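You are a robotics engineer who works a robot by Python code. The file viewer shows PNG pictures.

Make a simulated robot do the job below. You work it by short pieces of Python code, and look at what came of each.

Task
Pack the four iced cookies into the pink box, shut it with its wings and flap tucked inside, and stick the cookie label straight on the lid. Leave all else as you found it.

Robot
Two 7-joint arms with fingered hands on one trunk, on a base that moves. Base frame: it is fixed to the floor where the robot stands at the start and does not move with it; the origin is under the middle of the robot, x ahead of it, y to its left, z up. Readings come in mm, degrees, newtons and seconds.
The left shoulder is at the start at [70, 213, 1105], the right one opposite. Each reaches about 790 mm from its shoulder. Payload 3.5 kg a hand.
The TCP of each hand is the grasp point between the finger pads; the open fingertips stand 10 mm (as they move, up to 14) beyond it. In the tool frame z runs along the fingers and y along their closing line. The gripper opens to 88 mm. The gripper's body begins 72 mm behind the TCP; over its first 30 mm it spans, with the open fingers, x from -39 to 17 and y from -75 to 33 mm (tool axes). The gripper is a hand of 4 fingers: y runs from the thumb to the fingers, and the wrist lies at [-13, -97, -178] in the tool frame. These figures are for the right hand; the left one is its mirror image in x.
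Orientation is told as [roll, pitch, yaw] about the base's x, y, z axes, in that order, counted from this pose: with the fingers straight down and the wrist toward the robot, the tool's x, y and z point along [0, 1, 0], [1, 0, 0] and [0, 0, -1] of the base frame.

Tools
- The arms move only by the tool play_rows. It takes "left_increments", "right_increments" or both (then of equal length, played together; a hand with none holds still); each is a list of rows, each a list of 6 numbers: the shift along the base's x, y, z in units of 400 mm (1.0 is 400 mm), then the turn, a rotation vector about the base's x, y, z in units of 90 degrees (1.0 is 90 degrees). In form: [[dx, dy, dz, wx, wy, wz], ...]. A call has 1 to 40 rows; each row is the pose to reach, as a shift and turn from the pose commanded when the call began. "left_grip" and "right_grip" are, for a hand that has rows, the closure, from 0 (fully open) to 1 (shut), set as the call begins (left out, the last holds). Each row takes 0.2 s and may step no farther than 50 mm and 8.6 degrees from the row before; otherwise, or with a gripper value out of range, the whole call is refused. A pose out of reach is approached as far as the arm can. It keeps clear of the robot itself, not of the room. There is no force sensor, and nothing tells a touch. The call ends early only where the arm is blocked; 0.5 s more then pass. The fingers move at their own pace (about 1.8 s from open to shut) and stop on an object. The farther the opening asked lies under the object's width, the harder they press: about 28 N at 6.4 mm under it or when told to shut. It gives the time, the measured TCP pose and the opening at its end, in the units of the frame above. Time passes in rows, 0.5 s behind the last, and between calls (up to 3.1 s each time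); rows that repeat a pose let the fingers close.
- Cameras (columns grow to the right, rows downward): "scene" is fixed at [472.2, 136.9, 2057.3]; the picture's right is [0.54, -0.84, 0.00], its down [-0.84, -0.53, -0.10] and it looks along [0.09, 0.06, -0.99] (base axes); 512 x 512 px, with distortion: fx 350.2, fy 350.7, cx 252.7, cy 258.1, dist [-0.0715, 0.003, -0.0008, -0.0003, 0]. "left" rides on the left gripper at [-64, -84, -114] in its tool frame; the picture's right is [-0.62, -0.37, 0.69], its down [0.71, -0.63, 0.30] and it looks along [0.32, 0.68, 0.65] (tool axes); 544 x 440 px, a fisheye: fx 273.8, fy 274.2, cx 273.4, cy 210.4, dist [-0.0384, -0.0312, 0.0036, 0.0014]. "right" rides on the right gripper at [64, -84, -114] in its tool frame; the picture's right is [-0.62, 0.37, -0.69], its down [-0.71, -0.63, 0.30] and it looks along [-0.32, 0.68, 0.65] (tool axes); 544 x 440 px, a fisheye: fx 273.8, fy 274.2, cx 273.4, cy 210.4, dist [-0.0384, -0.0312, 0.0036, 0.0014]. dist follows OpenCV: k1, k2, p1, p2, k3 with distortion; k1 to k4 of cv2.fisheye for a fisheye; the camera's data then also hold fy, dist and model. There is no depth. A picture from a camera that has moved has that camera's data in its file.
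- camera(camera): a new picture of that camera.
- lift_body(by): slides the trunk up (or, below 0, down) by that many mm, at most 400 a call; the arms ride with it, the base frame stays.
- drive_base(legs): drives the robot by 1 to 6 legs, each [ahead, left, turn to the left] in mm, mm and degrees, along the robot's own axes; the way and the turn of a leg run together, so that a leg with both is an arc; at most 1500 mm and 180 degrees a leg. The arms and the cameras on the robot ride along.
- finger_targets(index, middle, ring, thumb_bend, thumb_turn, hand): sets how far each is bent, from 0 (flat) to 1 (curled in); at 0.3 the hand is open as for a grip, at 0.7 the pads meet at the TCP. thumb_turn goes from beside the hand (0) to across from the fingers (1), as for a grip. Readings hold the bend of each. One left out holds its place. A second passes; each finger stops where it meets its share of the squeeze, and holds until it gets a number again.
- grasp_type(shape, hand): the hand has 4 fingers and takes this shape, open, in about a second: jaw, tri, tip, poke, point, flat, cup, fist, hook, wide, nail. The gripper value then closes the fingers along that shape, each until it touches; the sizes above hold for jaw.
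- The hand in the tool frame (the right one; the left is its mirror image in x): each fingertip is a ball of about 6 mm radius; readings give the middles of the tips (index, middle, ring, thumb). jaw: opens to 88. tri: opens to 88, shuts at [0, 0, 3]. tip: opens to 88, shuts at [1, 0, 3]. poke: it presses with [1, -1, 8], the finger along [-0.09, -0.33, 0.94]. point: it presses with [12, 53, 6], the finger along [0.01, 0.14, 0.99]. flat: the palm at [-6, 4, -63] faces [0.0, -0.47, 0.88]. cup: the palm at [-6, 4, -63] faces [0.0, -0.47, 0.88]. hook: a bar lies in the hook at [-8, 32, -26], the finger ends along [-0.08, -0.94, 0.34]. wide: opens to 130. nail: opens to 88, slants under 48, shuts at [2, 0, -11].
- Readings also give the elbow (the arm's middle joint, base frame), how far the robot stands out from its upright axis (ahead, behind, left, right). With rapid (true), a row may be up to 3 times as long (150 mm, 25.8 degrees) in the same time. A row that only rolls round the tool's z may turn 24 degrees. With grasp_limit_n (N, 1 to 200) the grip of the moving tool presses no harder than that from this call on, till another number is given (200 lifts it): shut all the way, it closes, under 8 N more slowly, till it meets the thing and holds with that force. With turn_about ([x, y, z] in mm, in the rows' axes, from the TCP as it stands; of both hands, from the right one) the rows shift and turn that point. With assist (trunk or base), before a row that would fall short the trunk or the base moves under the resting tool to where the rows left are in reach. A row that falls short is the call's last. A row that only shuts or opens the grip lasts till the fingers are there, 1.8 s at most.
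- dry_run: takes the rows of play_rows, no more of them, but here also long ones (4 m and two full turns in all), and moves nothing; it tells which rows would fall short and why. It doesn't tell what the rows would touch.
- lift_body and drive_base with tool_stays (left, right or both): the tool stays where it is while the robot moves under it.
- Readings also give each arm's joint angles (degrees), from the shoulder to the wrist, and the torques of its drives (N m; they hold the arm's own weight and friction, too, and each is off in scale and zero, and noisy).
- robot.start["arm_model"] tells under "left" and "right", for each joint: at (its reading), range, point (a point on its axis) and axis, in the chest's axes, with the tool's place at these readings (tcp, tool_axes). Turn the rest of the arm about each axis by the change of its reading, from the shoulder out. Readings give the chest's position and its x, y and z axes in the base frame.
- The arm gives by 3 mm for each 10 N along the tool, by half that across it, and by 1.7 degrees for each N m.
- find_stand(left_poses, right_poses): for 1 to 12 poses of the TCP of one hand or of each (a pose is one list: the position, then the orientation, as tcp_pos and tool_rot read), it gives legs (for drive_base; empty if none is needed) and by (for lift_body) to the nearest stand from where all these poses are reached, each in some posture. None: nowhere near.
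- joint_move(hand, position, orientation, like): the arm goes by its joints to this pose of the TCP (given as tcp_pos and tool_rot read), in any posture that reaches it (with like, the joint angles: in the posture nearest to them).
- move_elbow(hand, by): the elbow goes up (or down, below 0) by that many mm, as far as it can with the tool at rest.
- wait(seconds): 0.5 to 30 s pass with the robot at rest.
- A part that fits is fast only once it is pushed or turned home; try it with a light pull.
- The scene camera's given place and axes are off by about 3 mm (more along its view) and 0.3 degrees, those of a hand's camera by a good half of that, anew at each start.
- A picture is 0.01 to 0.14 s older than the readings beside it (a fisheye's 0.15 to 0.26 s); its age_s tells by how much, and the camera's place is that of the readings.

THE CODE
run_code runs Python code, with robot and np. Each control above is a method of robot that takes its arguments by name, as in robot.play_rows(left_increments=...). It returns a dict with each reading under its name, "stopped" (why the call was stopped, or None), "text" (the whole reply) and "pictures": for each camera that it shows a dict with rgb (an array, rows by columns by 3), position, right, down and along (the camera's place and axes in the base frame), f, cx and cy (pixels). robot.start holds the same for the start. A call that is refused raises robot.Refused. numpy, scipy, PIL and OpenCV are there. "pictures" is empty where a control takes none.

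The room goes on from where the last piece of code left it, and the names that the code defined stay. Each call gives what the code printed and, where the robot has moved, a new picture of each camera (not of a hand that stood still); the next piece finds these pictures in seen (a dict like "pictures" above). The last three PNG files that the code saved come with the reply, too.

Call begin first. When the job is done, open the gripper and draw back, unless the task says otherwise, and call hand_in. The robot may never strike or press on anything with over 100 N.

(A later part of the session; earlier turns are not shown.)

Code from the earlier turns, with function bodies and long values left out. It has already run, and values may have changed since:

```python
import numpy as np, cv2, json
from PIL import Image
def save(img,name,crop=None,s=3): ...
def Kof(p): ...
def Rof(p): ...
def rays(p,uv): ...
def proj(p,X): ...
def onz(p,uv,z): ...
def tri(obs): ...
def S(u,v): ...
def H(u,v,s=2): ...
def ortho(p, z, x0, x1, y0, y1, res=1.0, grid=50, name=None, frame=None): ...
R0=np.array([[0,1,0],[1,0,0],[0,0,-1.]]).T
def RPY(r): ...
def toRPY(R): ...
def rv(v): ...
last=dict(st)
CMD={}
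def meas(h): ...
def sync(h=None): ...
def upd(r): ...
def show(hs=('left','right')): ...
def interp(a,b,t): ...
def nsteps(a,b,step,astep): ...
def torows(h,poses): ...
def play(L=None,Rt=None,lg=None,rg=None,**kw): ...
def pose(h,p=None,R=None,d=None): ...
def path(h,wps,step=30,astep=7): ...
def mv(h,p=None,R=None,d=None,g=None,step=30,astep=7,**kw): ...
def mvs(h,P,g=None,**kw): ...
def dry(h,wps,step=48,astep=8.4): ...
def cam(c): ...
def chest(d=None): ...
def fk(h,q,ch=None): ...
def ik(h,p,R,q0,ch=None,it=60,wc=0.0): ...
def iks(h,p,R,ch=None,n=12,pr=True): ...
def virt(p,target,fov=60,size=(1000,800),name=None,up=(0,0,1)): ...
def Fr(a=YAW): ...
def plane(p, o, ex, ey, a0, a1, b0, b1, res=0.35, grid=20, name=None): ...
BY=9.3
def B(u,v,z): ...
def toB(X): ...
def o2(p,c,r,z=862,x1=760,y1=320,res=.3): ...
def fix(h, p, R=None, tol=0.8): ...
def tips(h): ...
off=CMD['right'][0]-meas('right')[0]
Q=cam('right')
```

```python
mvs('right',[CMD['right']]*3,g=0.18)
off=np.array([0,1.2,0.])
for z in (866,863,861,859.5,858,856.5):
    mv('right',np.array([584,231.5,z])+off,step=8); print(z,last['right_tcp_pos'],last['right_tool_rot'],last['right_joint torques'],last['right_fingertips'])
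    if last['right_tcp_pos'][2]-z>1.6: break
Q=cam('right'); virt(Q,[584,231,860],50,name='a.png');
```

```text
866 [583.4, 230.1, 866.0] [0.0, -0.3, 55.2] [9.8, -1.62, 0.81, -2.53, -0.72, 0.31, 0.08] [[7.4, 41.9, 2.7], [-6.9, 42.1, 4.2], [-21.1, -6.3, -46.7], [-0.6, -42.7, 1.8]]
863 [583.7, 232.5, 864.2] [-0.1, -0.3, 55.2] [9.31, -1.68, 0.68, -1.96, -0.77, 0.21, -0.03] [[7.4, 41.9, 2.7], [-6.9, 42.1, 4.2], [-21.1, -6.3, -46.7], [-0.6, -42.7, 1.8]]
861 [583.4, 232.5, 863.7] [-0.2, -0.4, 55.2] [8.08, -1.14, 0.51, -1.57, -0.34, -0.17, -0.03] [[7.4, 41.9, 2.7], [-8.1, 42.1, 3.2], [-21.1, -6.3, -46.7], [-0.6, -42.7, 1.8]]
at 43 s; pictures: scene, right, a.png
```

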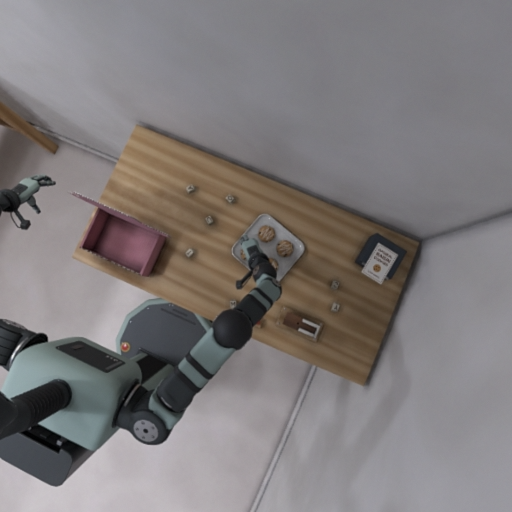

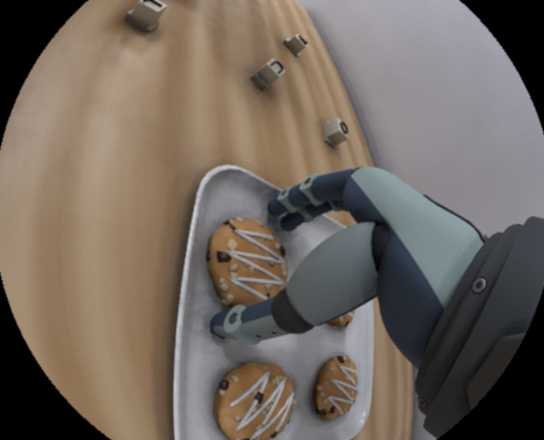

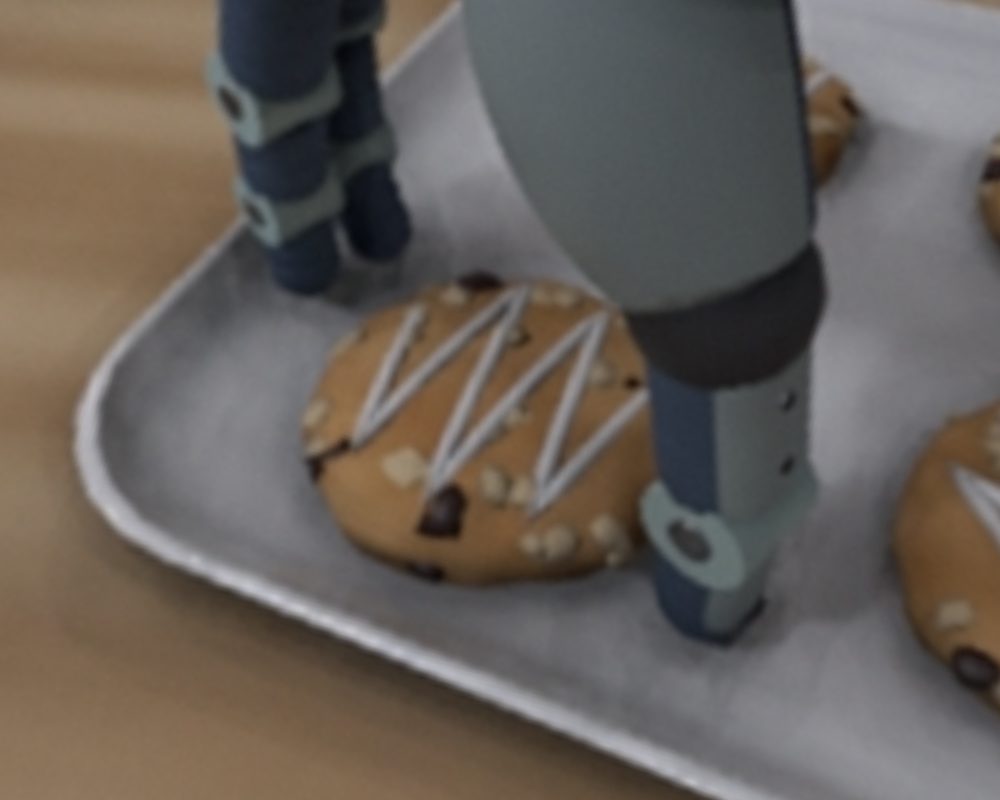

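```python
mv('right',np.array([584,231.5,863.3])+off,step=8)
ims=[];QS=[]
for g in (0.33,0.385,0.44):
    mvs('right',[CMD['right']]*6,g=g,grasp_limit_n=5)
    print(g,last['right_gripper_width'],last['right_tcp_pos'],last['right_joint torques'],last['right_fingertips'],last['right_bend'])
    Q=cam('right');QS.append(Q); ims.append(virt(Q,[584,231,860],36,size=(600,600))['rgb'])
Image.fromarray(np.hstack(ims)).save('a.png')
```

```text
0.33 58.5 [583.4, 232.5, 864.1] [9.72, -1.31, 0.45, -2.09, -0.76, 0.21, 0.03] [[7.2, 35.3, 3.3], [-6.9, 34.9, 2.9], [-21.7, -6.5, -46.6], [-0.2, -36.3, 2.3]] [0.44, 0.43, 0.95, 0.44, 0.99]
0.385 54.0 [583.4, 232.5, 864.0] [9.79, -1.25, 0.33, -2.23, -0.77, 0.21, 0.03] [[7.7, 33.1, 3.1], [-6.6, 32.4, 3.6], [-20.5, -6.0, -46.2], [0.1, -34.7, 3.3]] [0.46, 0.46, 0.95, 0.45, 0.99]
0.44 49.0 [583.4, 232.9, 864.6] [9.35, -1.01, 0.21, -1.73, -0.43, 0.05, 0.02] [[7.4, 29.9, 2.6], [-7.2, 30.2, 3.1], [-21.3, -5.6, -47.8], [0.3, -31.0, 2.9]] [0.48, 0.48, 0.96, 0.47, 1.0]
at 49 s; pictures: scene, right, a.png
```

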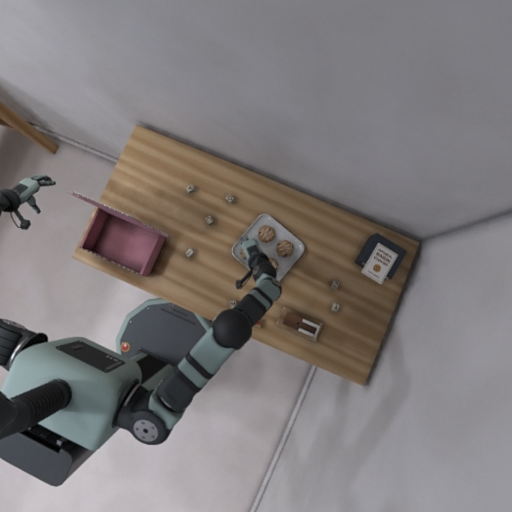

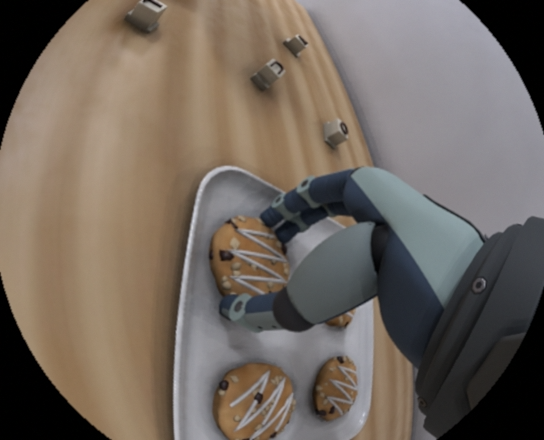

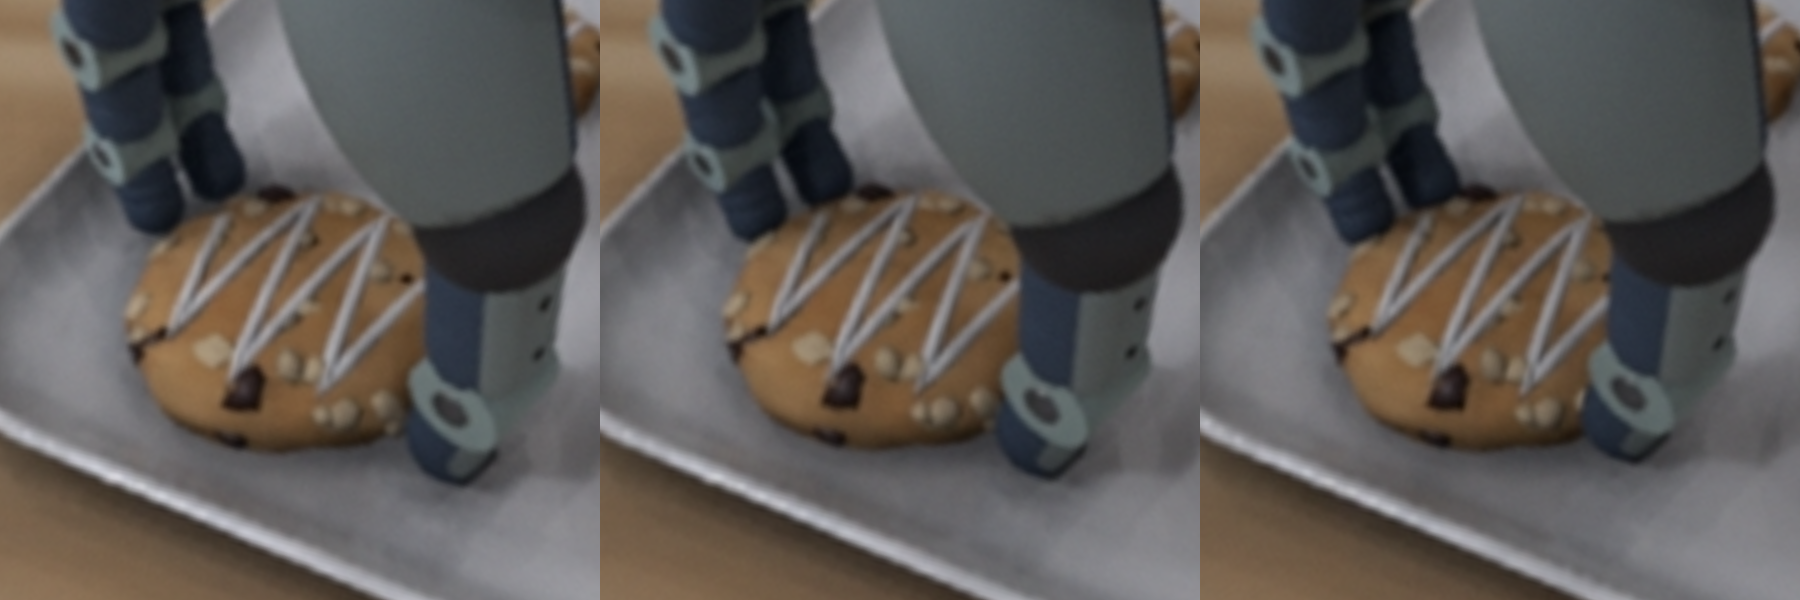

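```python
mv('right',d=[0,0,10],step=3)
print(last['right_gripper_width'],last['right_tcp_pos'],last['right_fingertips'])
Q=cam('right'); virt(Q,[584,231,860],50,name='a.png');
```

```text
49.2 [583.3, 230.3, 873.3] [[7.4, 29.9, 2.6], [-7.2, 30.2, 3.1], [-21.3, -5.6, -47.3], [0.0, -31.5, 2.1]]
at 50 s; pictures: scene, right, a.png
```

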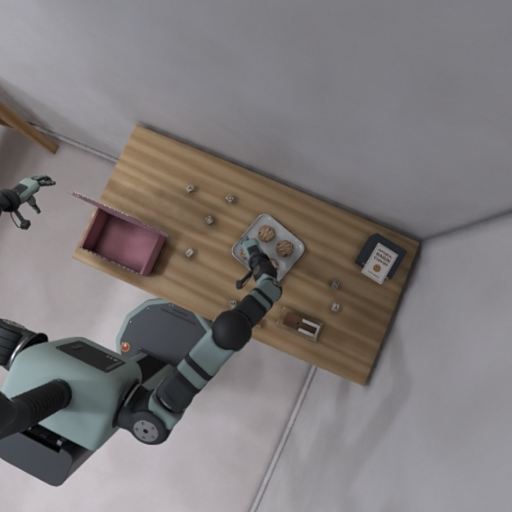

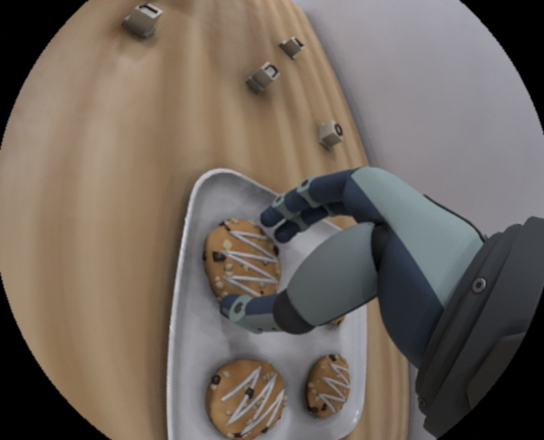

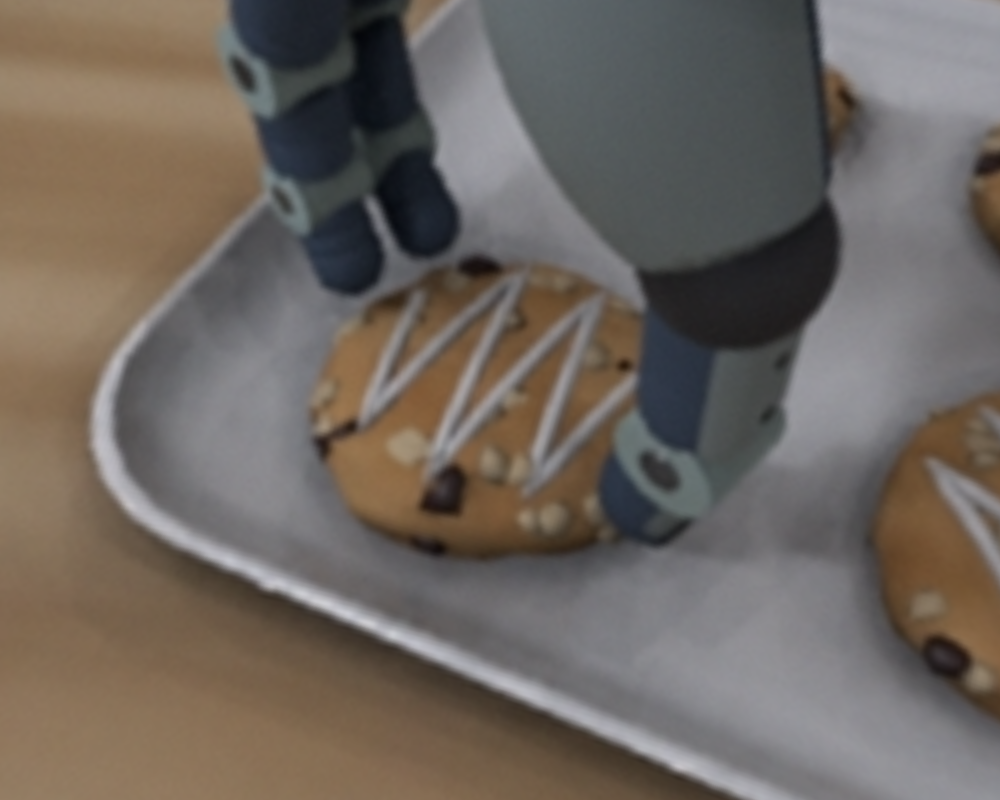

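```python
mv('right',d=[0,0,50],step=15)
upd(robot.grasp_type(shape='nail',hand='right'))
ims=[]
for g in (0.1,0.22,0.3,0.37,0.45,0.55):
    mvs('right',[CMD['right']]*4,g=g,grasp_limit_n=200)
    print(g,last['right_gripper_width'],last['right_fingertips'],last['right_bend'])
    Q=cam('right'); ims.append(virt(Q,meas('right')[0]+[0,0,12],45,size=(600,500))['rgb'])
Image.fromarray(np.vstack([np.hstack(ims[:3]),np.hstack(ims[3:])])).save('a.png')
```

```text
0.1 77.7 [[0.1, 45.4, 2.8], [-6.4, -3.9, -38.8], [-21.3, -5.6, -47.3], [-0.3, -46.1, 2.2]] [0.33, 0.93, 0.95, 0.36, 0.98]
0.22 69.5 [[-0.1, 39.3, 1.6], [-7.6, -3.4, -40.1], [-21.1, -5.7, -46.8], [0.6, -40.2, 2.6]] [0.4, 0.93, 0.95, 0.39, 1.0]
0.3 57.2 [[0.9, 26.6, -6.3], [-7.6, -3.4, -40.1], [-20.7, -6.5, -46.3], [-0.4, -27.9, -5.2]] [0.56, 0.93, 0.95, 0.41, 1.0]
0.37 56.0 [[0.3, 34.2, -5.4], [-7.6, -2.3, -39.3], [-20.9, -6.4, -45.5], [-0.1, -34.2, -6.9]] [0.48, 0.93, 0.95, 0.38, 1.0]
0.45 48.5 [[-0.2, 29.5, -11.2], [-6.8, -2.6, -40.3], [-21.1, -5.0, -47.5], [0.0, -29.9, -10.9]] [0.55, 0.93, 0.95, 0.38, 1.0]
0.55 40.5 [[1.7, 25.6, -10.7], [-6.0, -3.4, -39.2], [-20.8, -6.0, -46.2], [-1.0, -26.0, -11.2]] [0.6, 0.93, 0.95, 0.39, 1.0]
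at 60 s; pictures: scene, right, a.png
```

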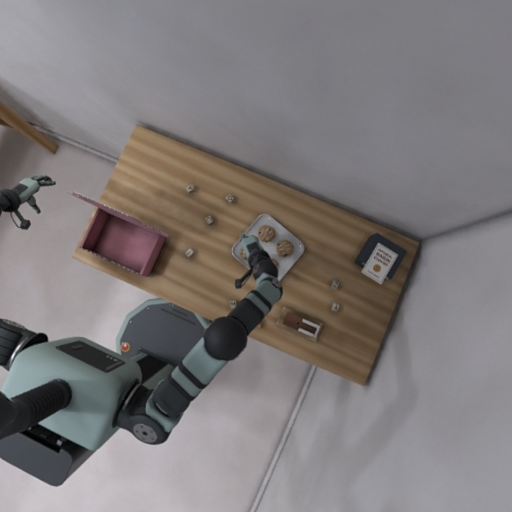

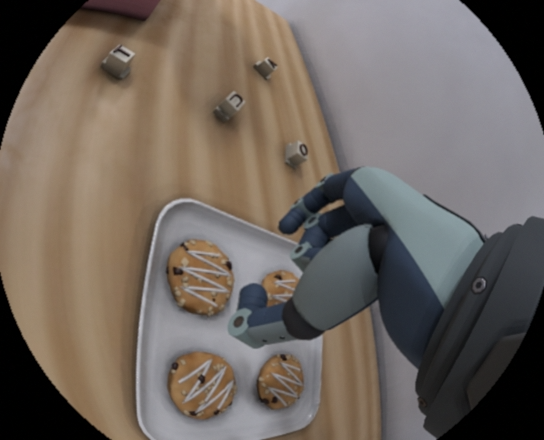

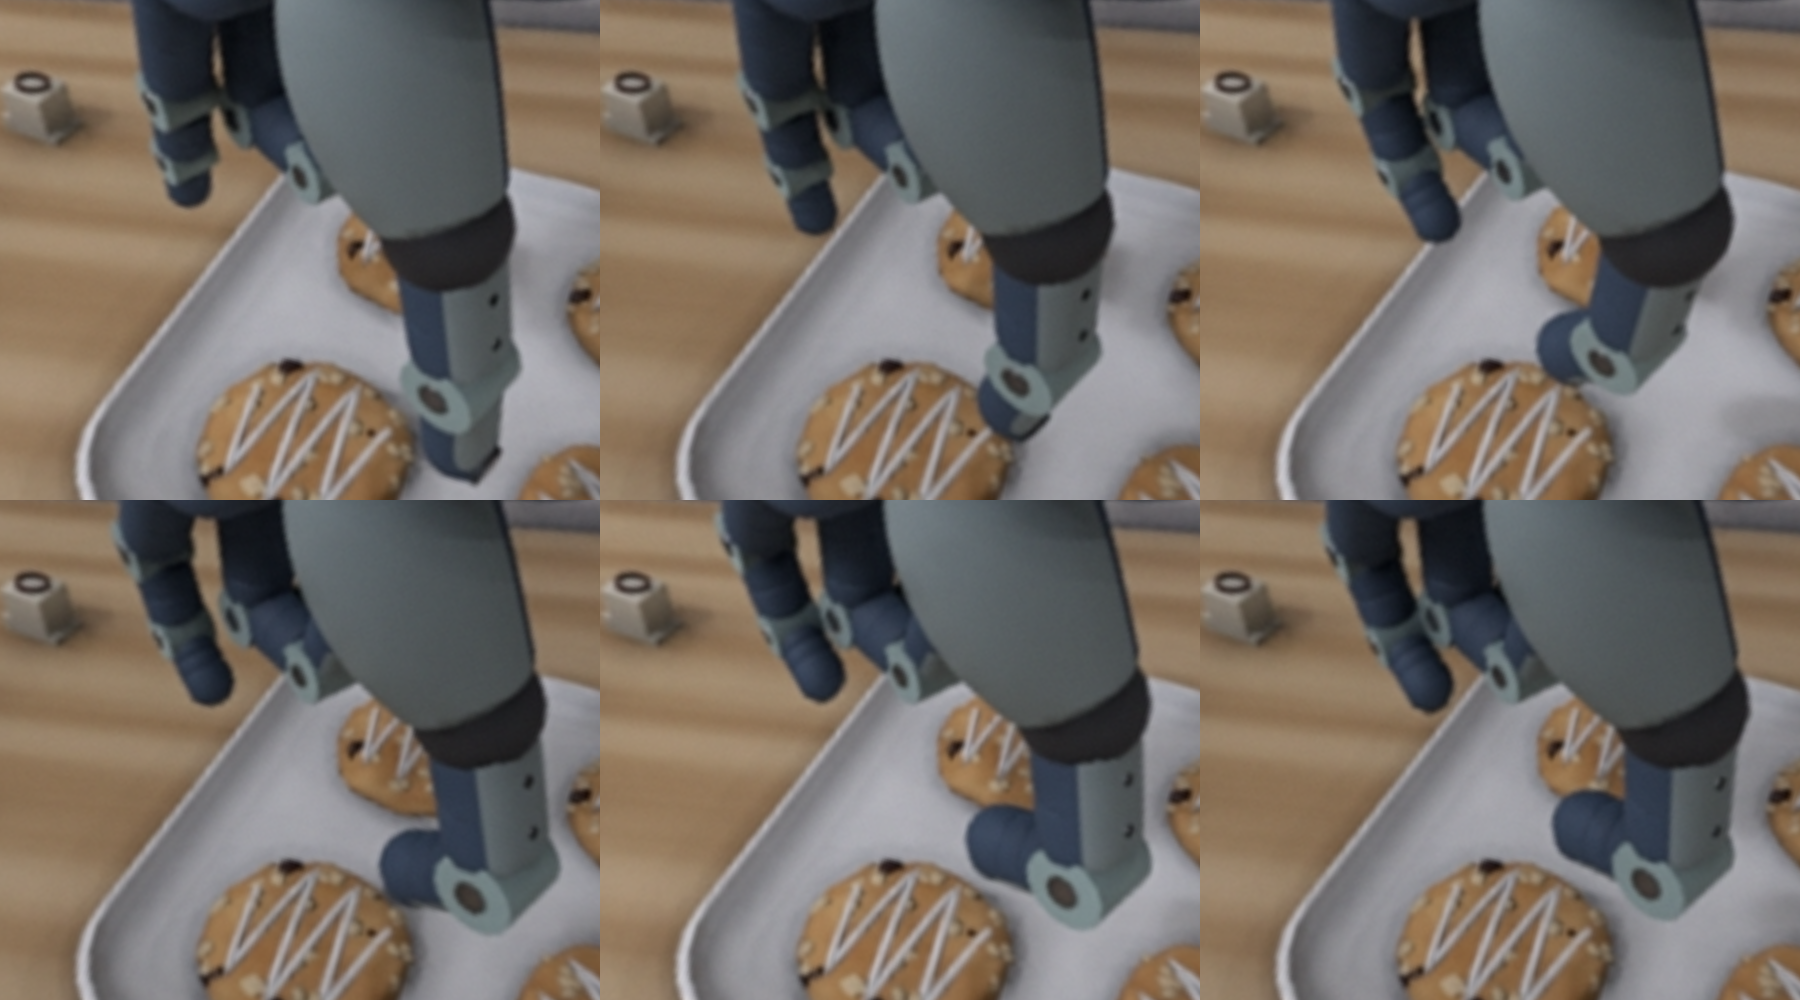

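```python
ims=[]
for g in (0.40,0.35,0.31,0.27,0.33,0.38,0.42):
    mvs('right',[CMD['right']]*6,g=g)
    t=last['right_fingertips']
    print(g,last['right_gripper_width'],t[0],t[3],last['right_bend'])
    Q=cam('right'); ims.append(virt(Q,meas('right')[0]+[0,0,12],45,size=(600,500))['rgb'])
Image.fromarray(np.vstack([np.hstack(ims[:3]),np.hstack(ims[3:6])])).save('a.png')
```

```text
0.4 51.6 [-0.2, 31.8, -7.8] [0.4, -32.2, -8.8] [0.51, 0.93, 0.95, 0.38, 1.0]
0.35 57.8 [0.3, 35.0, -4.9] [0.5, -35.5, -5.9] [0.47, 0.93, 0.95, 0.38, 1.0]
0.31 60.7 [0.0, 36.6, -2.6] [-0.1, -36.6, -3.9] [0.45, 0.93, 0.95, 0.38, 1.0]
0.27 63.6 [0.1, 36.8, -1.5] [-0.6, -38.9, -2.2] [0.43, 0.93, 0.95, 0.38, 1.0]
0.33 58.5 [0.3, 35.5, -4.3] [0.0, -34.9, -5.7] [0.47, 0.93, 0.95, 0.38, 1.0]
0.38 54.9 [-0.2, 33.0, -7.5] [0.2, -34.8, -7.4] [0.5, 0.93, 0.95, 0.38, 1.0]
0.42 50.2 [0.0, 31.4, -9.2] [0.2, -32.2, -9.7] [0.53, 0.93, 0.95, 0.38, 1.0]
at 71 s; pictures: scene, right, a.png
```

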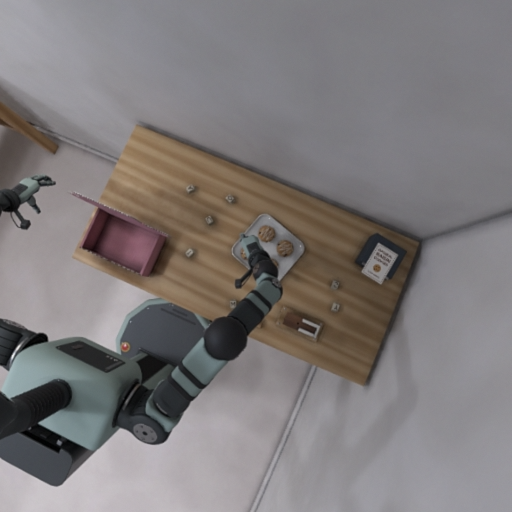

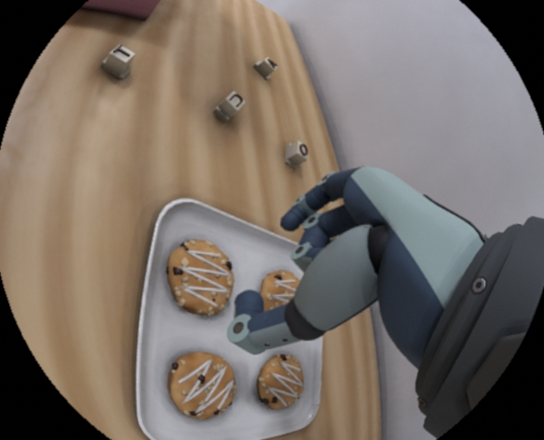

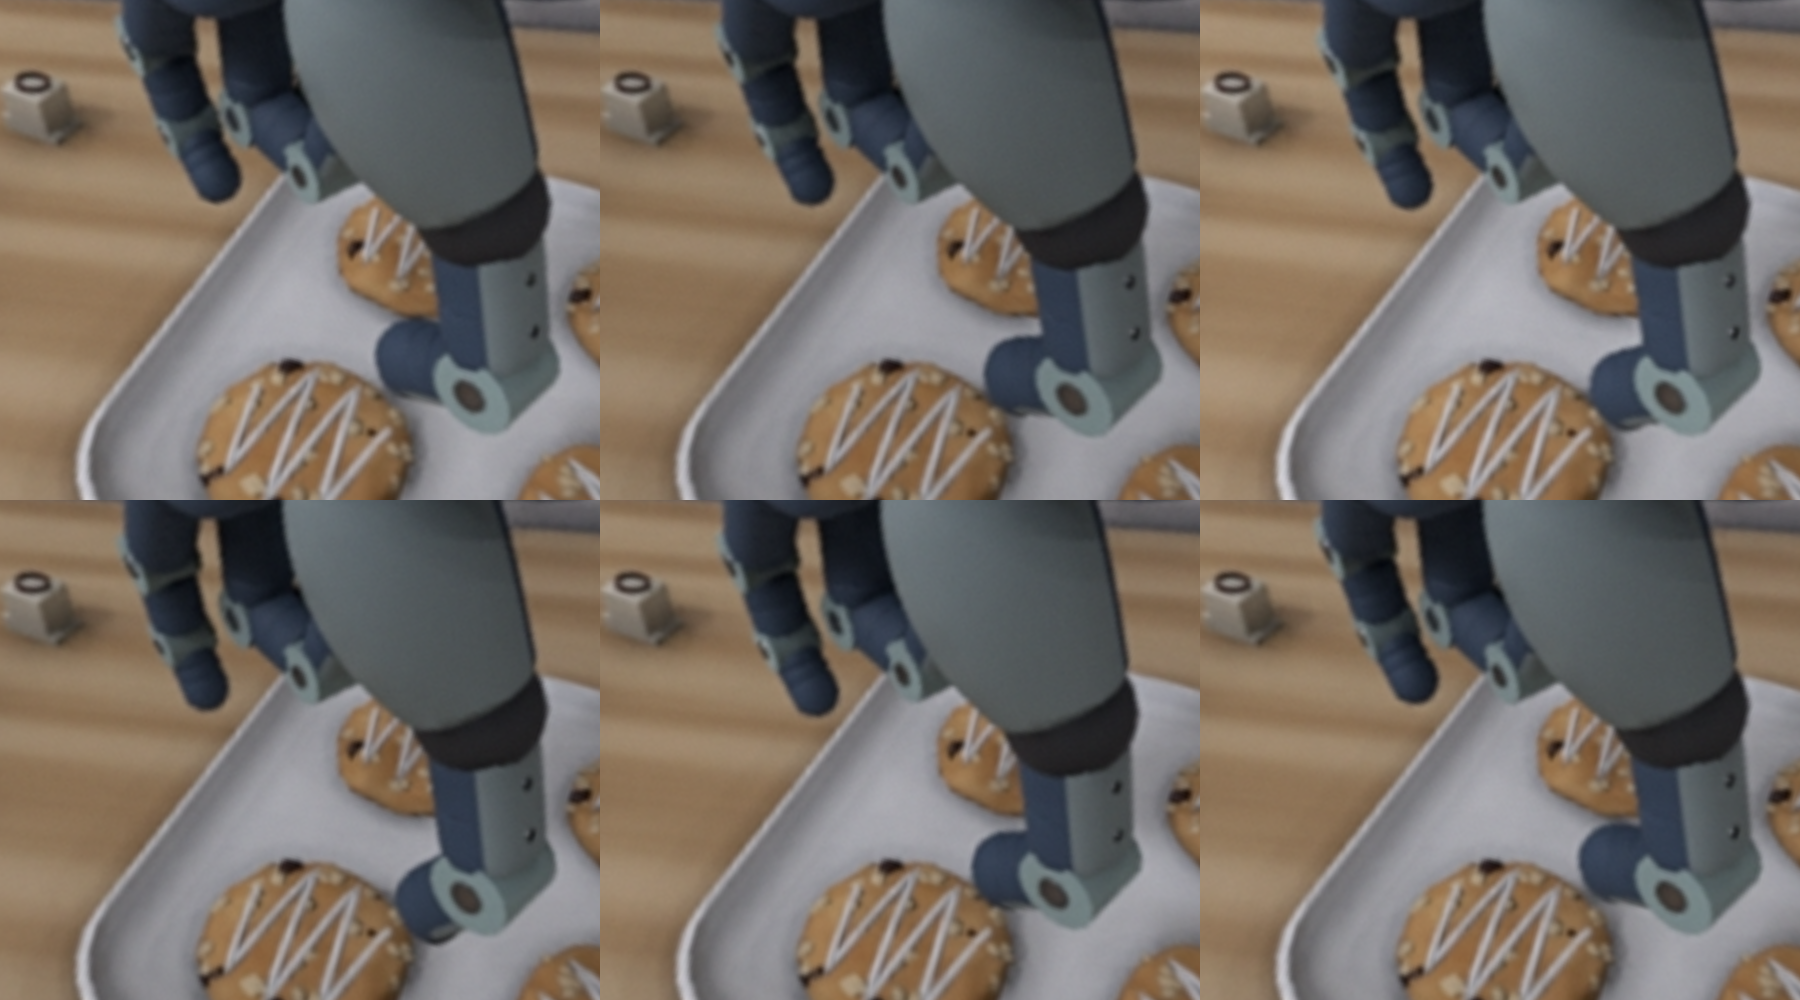

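```python
def cookies(p,z=856.5,x0=530,x1=720,y0=90,y1=280,name=None):
    res=.3; im=ortho(p,z,x0,x1,y0,y1,res,0)
    f=im.astype(float); m=((f[...,0]-f[...,2])/(f.sum(2)+1)>0.135).astype(np.uint8)
    m=cv2.morphologyEx(m,cv2.MORPH_CLOSE,np.ones((17,17),np.uint8))
    cs,_=cv2.findContours(m,cv2.RETR_EXTERNAL,cv2.CHAIN_APPROX_NONE); out=[]
    for c in cs:
        hull=cv2.convexHull(c); a=cv2.contourArea(hull)*res*res
        if 1700<a<3400:
            M=cv2.moments(hull); cx,cy=M['m10']/M['m00'],M['m01']/M['m00']
            out.append(np.array([x1-cy*res,y1-cx*res,2*np.sqrt(a/np.pi)])); cv2.drawContours(im,[hull],0,(0,255,0),1)
    if name: Image.fromarray(im).save(name)
    return out
Q=cam('right'); cs=cookies(Q,name='b.png'); print(cs)
c=min(cs,key=lambda c:np.hypot(c[0]-584,c[1]-231))
mvs('right',[CMD['right']]*5,g=0.34)
mv('right',[c[0],c[1]+1,872],step=15); fix('right',[c[0],c[1],872]); show(['right'])
base=CMD['right'][0].copy()
for z in (864,860,858,856.5,855,853.5):
    mv('right',[base[0],base[1],z],step=8); t=last['right_fingertips'];print(z,last['right_tcp_pos'],last['right_joint torques'],t[0],t[3])
    if last['right_tcp_pos'][2]-z>1.5: break
Q=cam('right'); virt(Q,[584,231,860],50,name='a.png');
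```

```text
[array([584.1, 144.7,  57.9]), array([587.2, 231.4,  57.9]), array([666.4, 133.9,  58.1])]
right [585.6 232.7 871.2] [-0.4  0.  55.2] w 57.2 err [ 0.8 -1.1 -0.9] elbow [372.2, 138.9, 1287.8] q [112.5, 15.8, -9.5, 83.3, -35.7, -7.4, -52.4]
864 [586.1, 231.1, 863.5] [10.01, -1.13, 0.5, -1.99, -0.78, 0.33, 0.0] [0.1, 34.9, -4.8] [1.0, -35.9, -5.7]
860 [583.6, 232.7, 860.1] [10.0, -1.1, 0.58, -2.28, -0.8, 0.24, 0.02] [0.1, 34.9, -4.8] [1.0, -35.9, -5.7]
858 [583.6, 231.5, 859.1] [9.62, -0.97, 0.59, -2.49, -0.8, 0.24, 0.04] [0.1, 34.9, -4.8] [1.0, -35.9, -5.7]
856.5 [584.7, 231.7, 856.6] [9.74, -0.95, 0.52, -2.37, -0.78, 0.31, 0.02] [0.1, 34.9, -4.8] [1.0, -35.9, -5.7]
855 [584.5, 231.5, 856.1] [9.28, -1.49, 0.57, -2.17, -0.6, 0.2, 0.01] [0.1, 34.9, -4.8] [0.3, -36.0, -6.0]
853.5 [583.9, 232.7, 855.5] [8.28, -1.17, 0.27, -2.01, -0.25, 0.12, 0.0] [0.2, 34.8, -3.4] [-0.3, -35.3, -5.0]
at 77 s; pictures: scene, right, b.png, a.png
```

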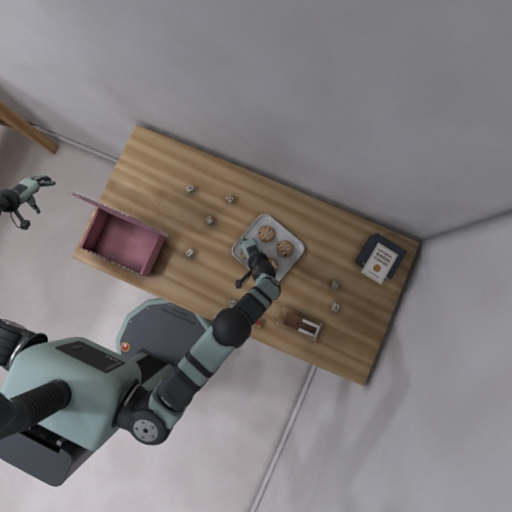

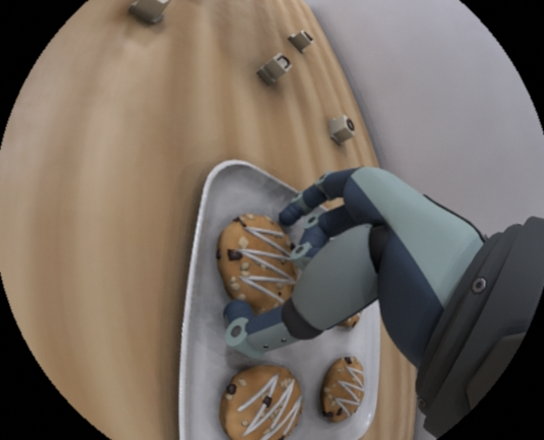

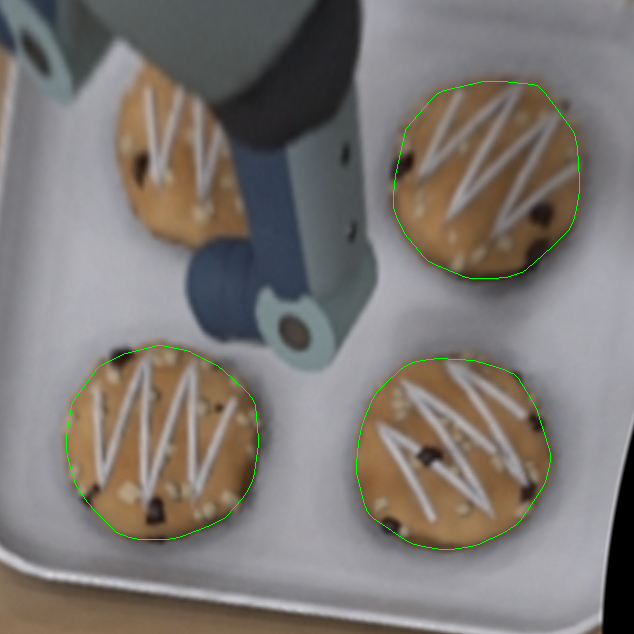

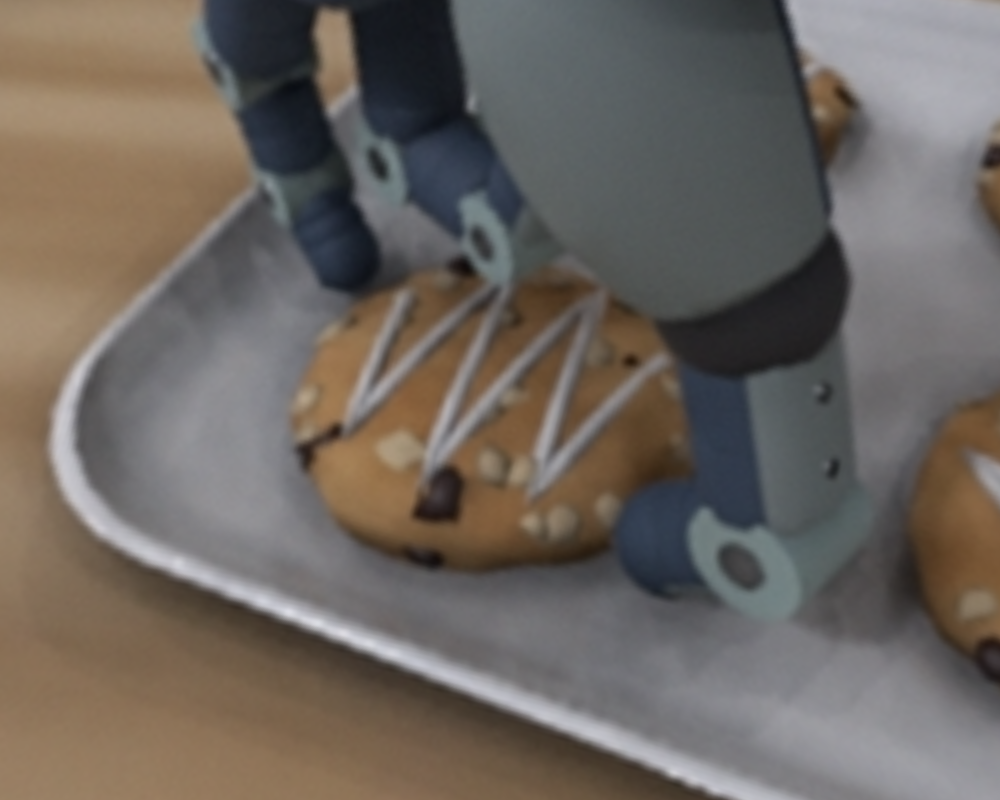

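```python
im=ortho(Q,856.5,540,640,180,280,0.15,10)
for t in tips('right')[[0,3]]: cv2.circle(im,(int((280-t[1])/.15),int((640-t[0])/.15)),5,(255,0,0),-1)
cv2.circle(im,(int((280-c[1])/.15),int((640-c[0])/.15)),int(29/.15),(0,255,0),1)
Image.fromarray(im).save('b.png')
mv('right',d=[0,0,4]); mv('right',d=[1.5,-1,0]); mv('right',d=[0,0,-3]); show(['right'])
p0,Rr=CMD['right']
P=[(p0+[0,0,-min(5,0.8*(i+1))],Rr) for i in range(10)]
mvs('right',P,g=1.0,grasp_limit_n=5)
t=last['right_fingertips'];print(last['right_gripper_width'],last['right_tcp_pos'],last['right_joint torques'],t[0],t[3])
Q=cam('right'); virt(Q,[584,231,860],50,name='a.png');
```

```text
right [586.  230.9 855.3] [-0.5  0.1 55.2] w 57.9 err [-0.3 -1.9  0.8] elbow [376.9, 138.0, 1272.2] q [109.5, 16.1, -8.9, 80.9, -35.7, -6.9, -52.5]
45.9 [586.6, 232.1, 853.0] [7.97, -1.47, 0.59, -1.5, -0.24, 0.1, -0.01] [0.0, 30.0, -10.6] [-0.1, -29.6, -10.8]
at 82 s; pictures: scene, right, b.png, a.png
```

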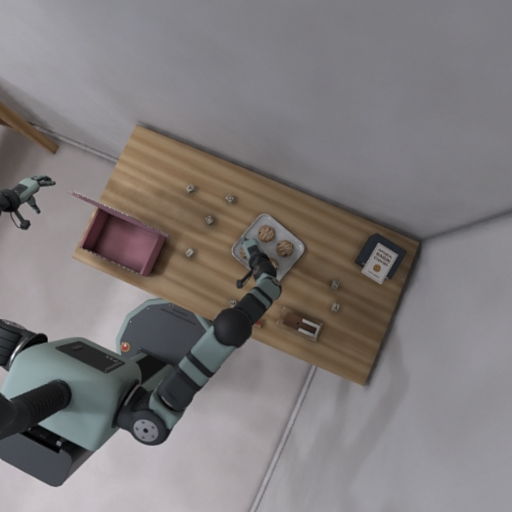

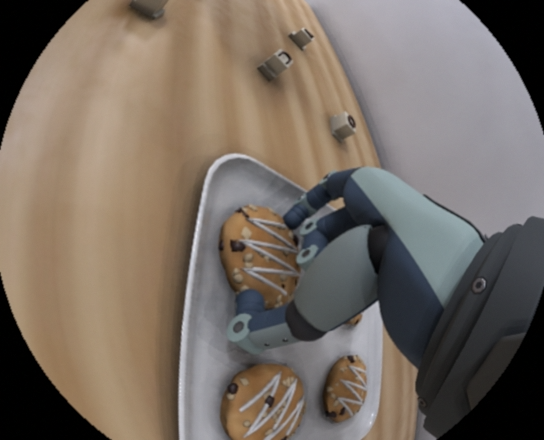

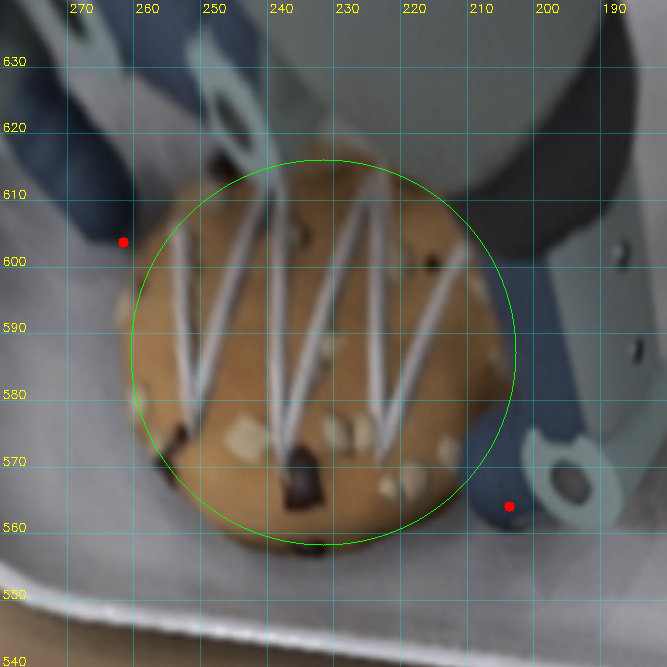

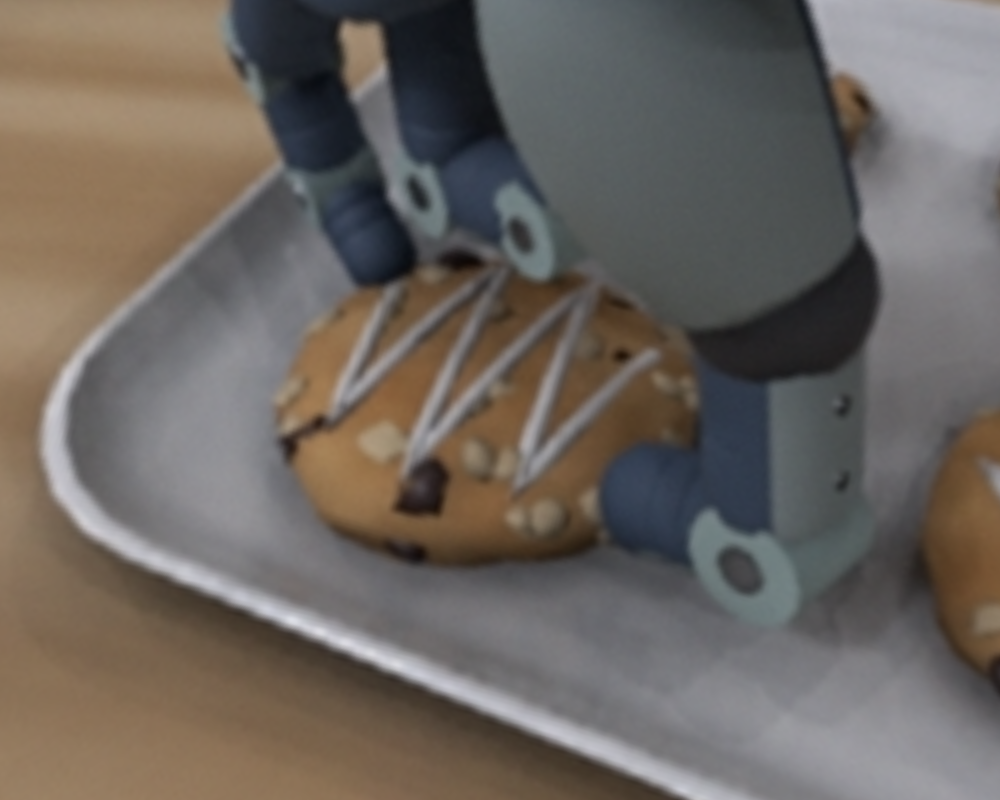

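```python
mv('right',d=[0,0,18],step=4)
t=last['right_fingertips'];print(last['right_gripper_width'],last['right_tcp_pos'],last['right_joint torques'],t[0],t[3])
Q=cam('right'); virt(Q,[584,231,865],50,name='a.png');
```

```text
45.7 [585.8, 231.1, 867.0] [9.49, -1.63, 0.66, -2.61, -0.74, 0.17, 0.07] [0.0, 30.0, -10.6] [0.5, -28.9, -11.4]
at 83 s; pictures: scene, right, a.png
```

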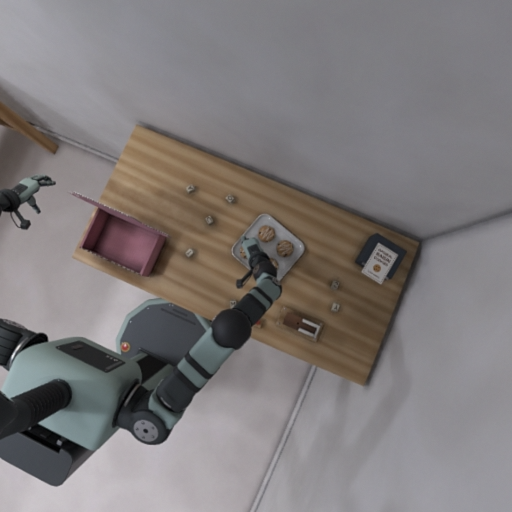

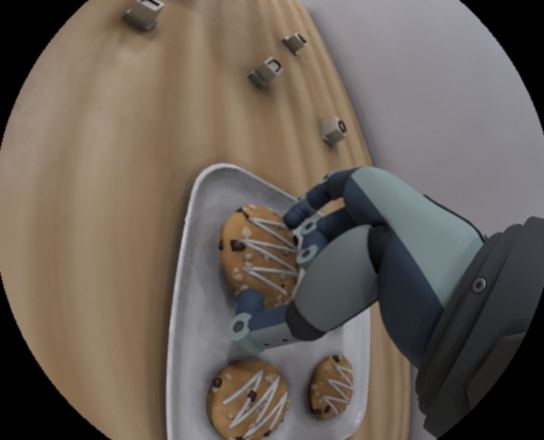

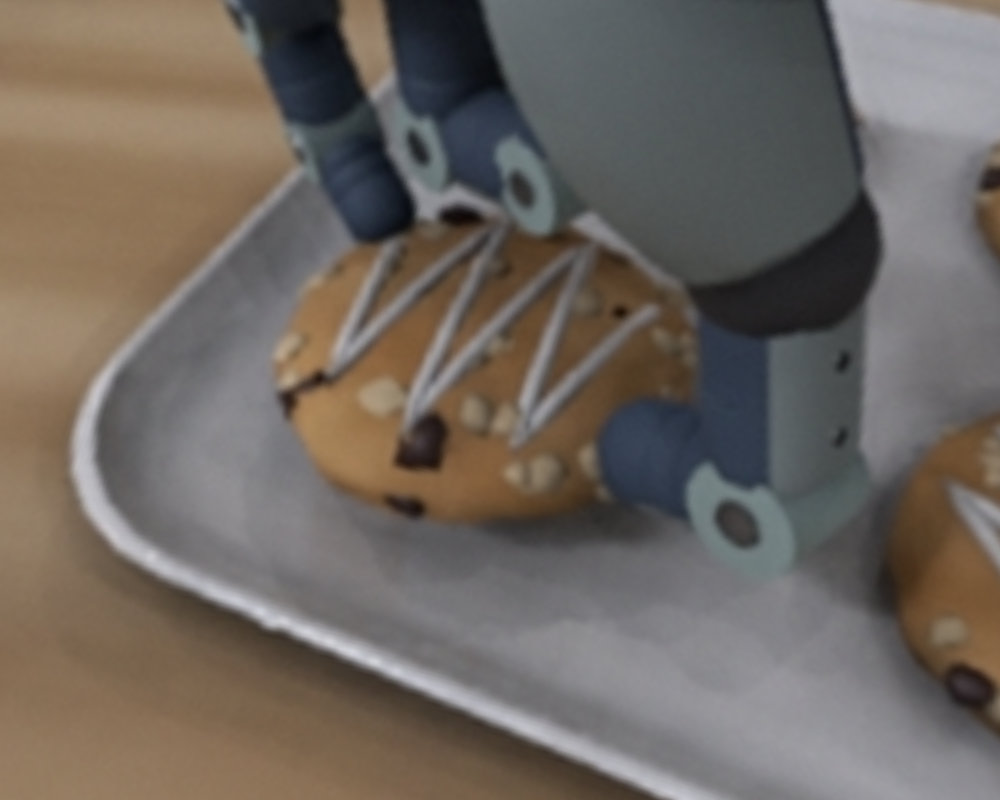

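```python
def Rb(yaw=0,tilt=0,roll=0):
    # hand pointing down, turned by yaw against the box; tilt>0 leans its top toward the robot (about box v)
    return Fr(BY)@rv([0,-tilt,0])@rv([roll,0,0])@rv([0,0,yaw])@R0
mv('right',d=[0,0,40],step=8); 
W=[pose('right',[560,250,990]),(B(-105,-260,1000),Rb(70)),(B(-95,42,995),Rb(85,4)),(B(-55,42,965),Rb(85,8))]
r=dry('right',W+[(B(-41,42,858),Rb(85,8))])
if 'every row' in r['text']:
    mvs('right',path('right',W,22,5)); show(['right'])
    Q=cam('right'); plane(Q,B(0,0,931),-Fr(BY)[:,1],Fr(BY)[:,0],-150,150,-180,30,res=.3,name='a.png')
```

```text
every row is in reach
right fingertips at the last pose, as now bent (base frame): [[399.0, 681.0, 868.0], [404.0, 649.0, 906.0], [416.0, 647.0, 914.0], [404.0, 622.0, 869.0]]
right [389.  650.8 965.2] [-7.9 -0.7 94.5] w 46.0 err [-0.   0.4  0.2] elbow [326.0, 324.1, 1321.5] q [119.9, -16.5, 47.0, 85.4, 6.5, -8.5, -60.4]
at 91 s; pictures: scene, right, a.png
```

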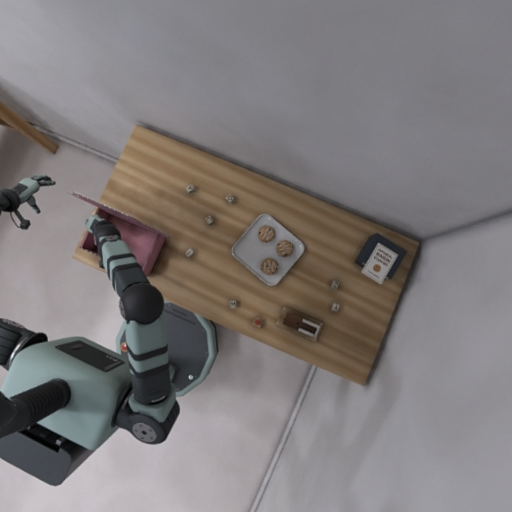

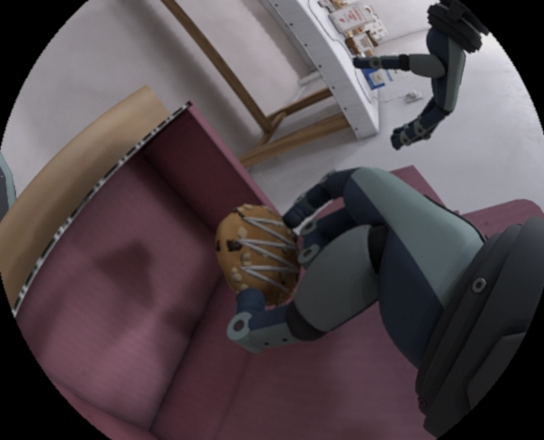

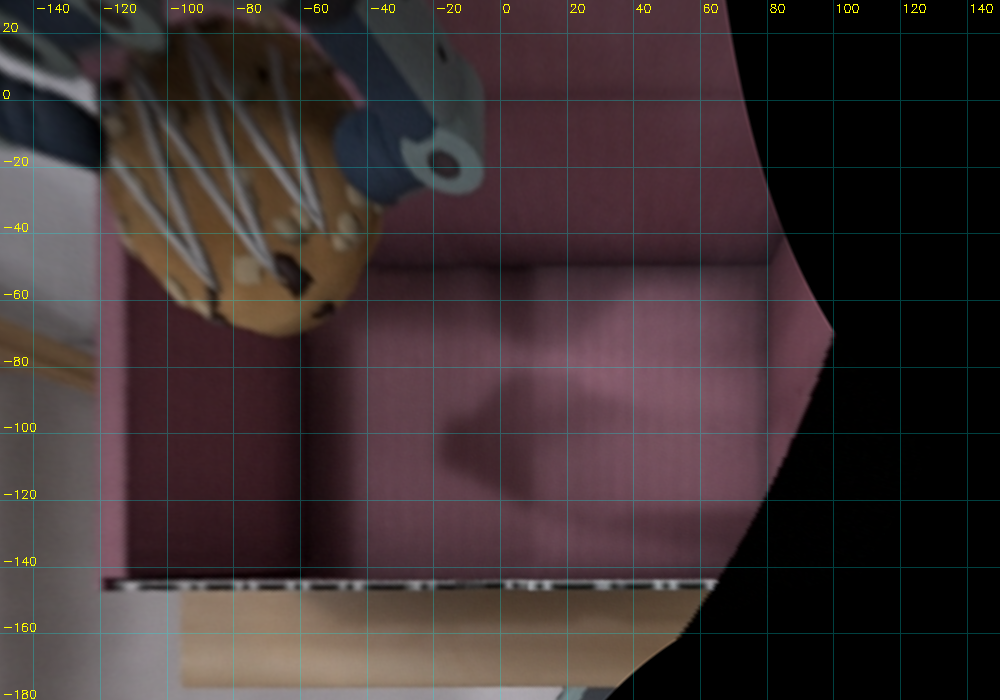

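```python
mv('right',B(-43,42,880),step=15)
for z in (868,862,859,857,855,853.5):
    mv('right',B(-43,42,z),step=6); t=last['right_fingertips'];print(z,toB(last['right_tcp_pos']),last['right_joint torques'],t[0],t[3])
    if last['right_tcp_pos'][2]-z>1.5: break
Q=cam('right'); virt(Q,B(-50,42,865),60,name='a.png');
```

```text
868 [-42.9  40.1 867.1] [8.61, 0.68, 3.07, -2.04, -0.96, 0.06, 0.0] [-0.8, 30.2, -10.2] [0.9, -28.8, -10.7]
862 [-44.   42.1 860.8] [8.49, 1.23, 3.15, -1.86, -1.02, 0.16, -0.03] [-0.8, 30.2, -10.2] [0.9, -28.8, -10.7]
859 [-43.7  40.9 857.4] [8.76, 0.42, 3.34, -1.62, -0.94, 0.25, 0.03] [-0.8, 30.2, -10.2] [0.9, -28.8, -10.7]
857 [-43.8  41.7 854.5] [9.15, 1.07, 3.28, -1.44, -0.98, 0.26, 0.06] [-0.8, 30.2, -10.2] [0.9, -28.8, -10.7]
855 [-43.4  40.5 855.8] [8.58, 0.4, 3.24, -1.84, -0.97, 0.1, -0.02] [-0.8, 30.2, -10.2] [0.9, -28.8, -10.7]
853.5 [-42.5  42.  853.5] [8.72, 0.45, 3.13, -1.75, -0.95, 0.13, 0.01] [0.4, 29.7, -9.3] [0.9, -28.8, -10.7]
at 96 s; pictures: scene, right, a.png
```

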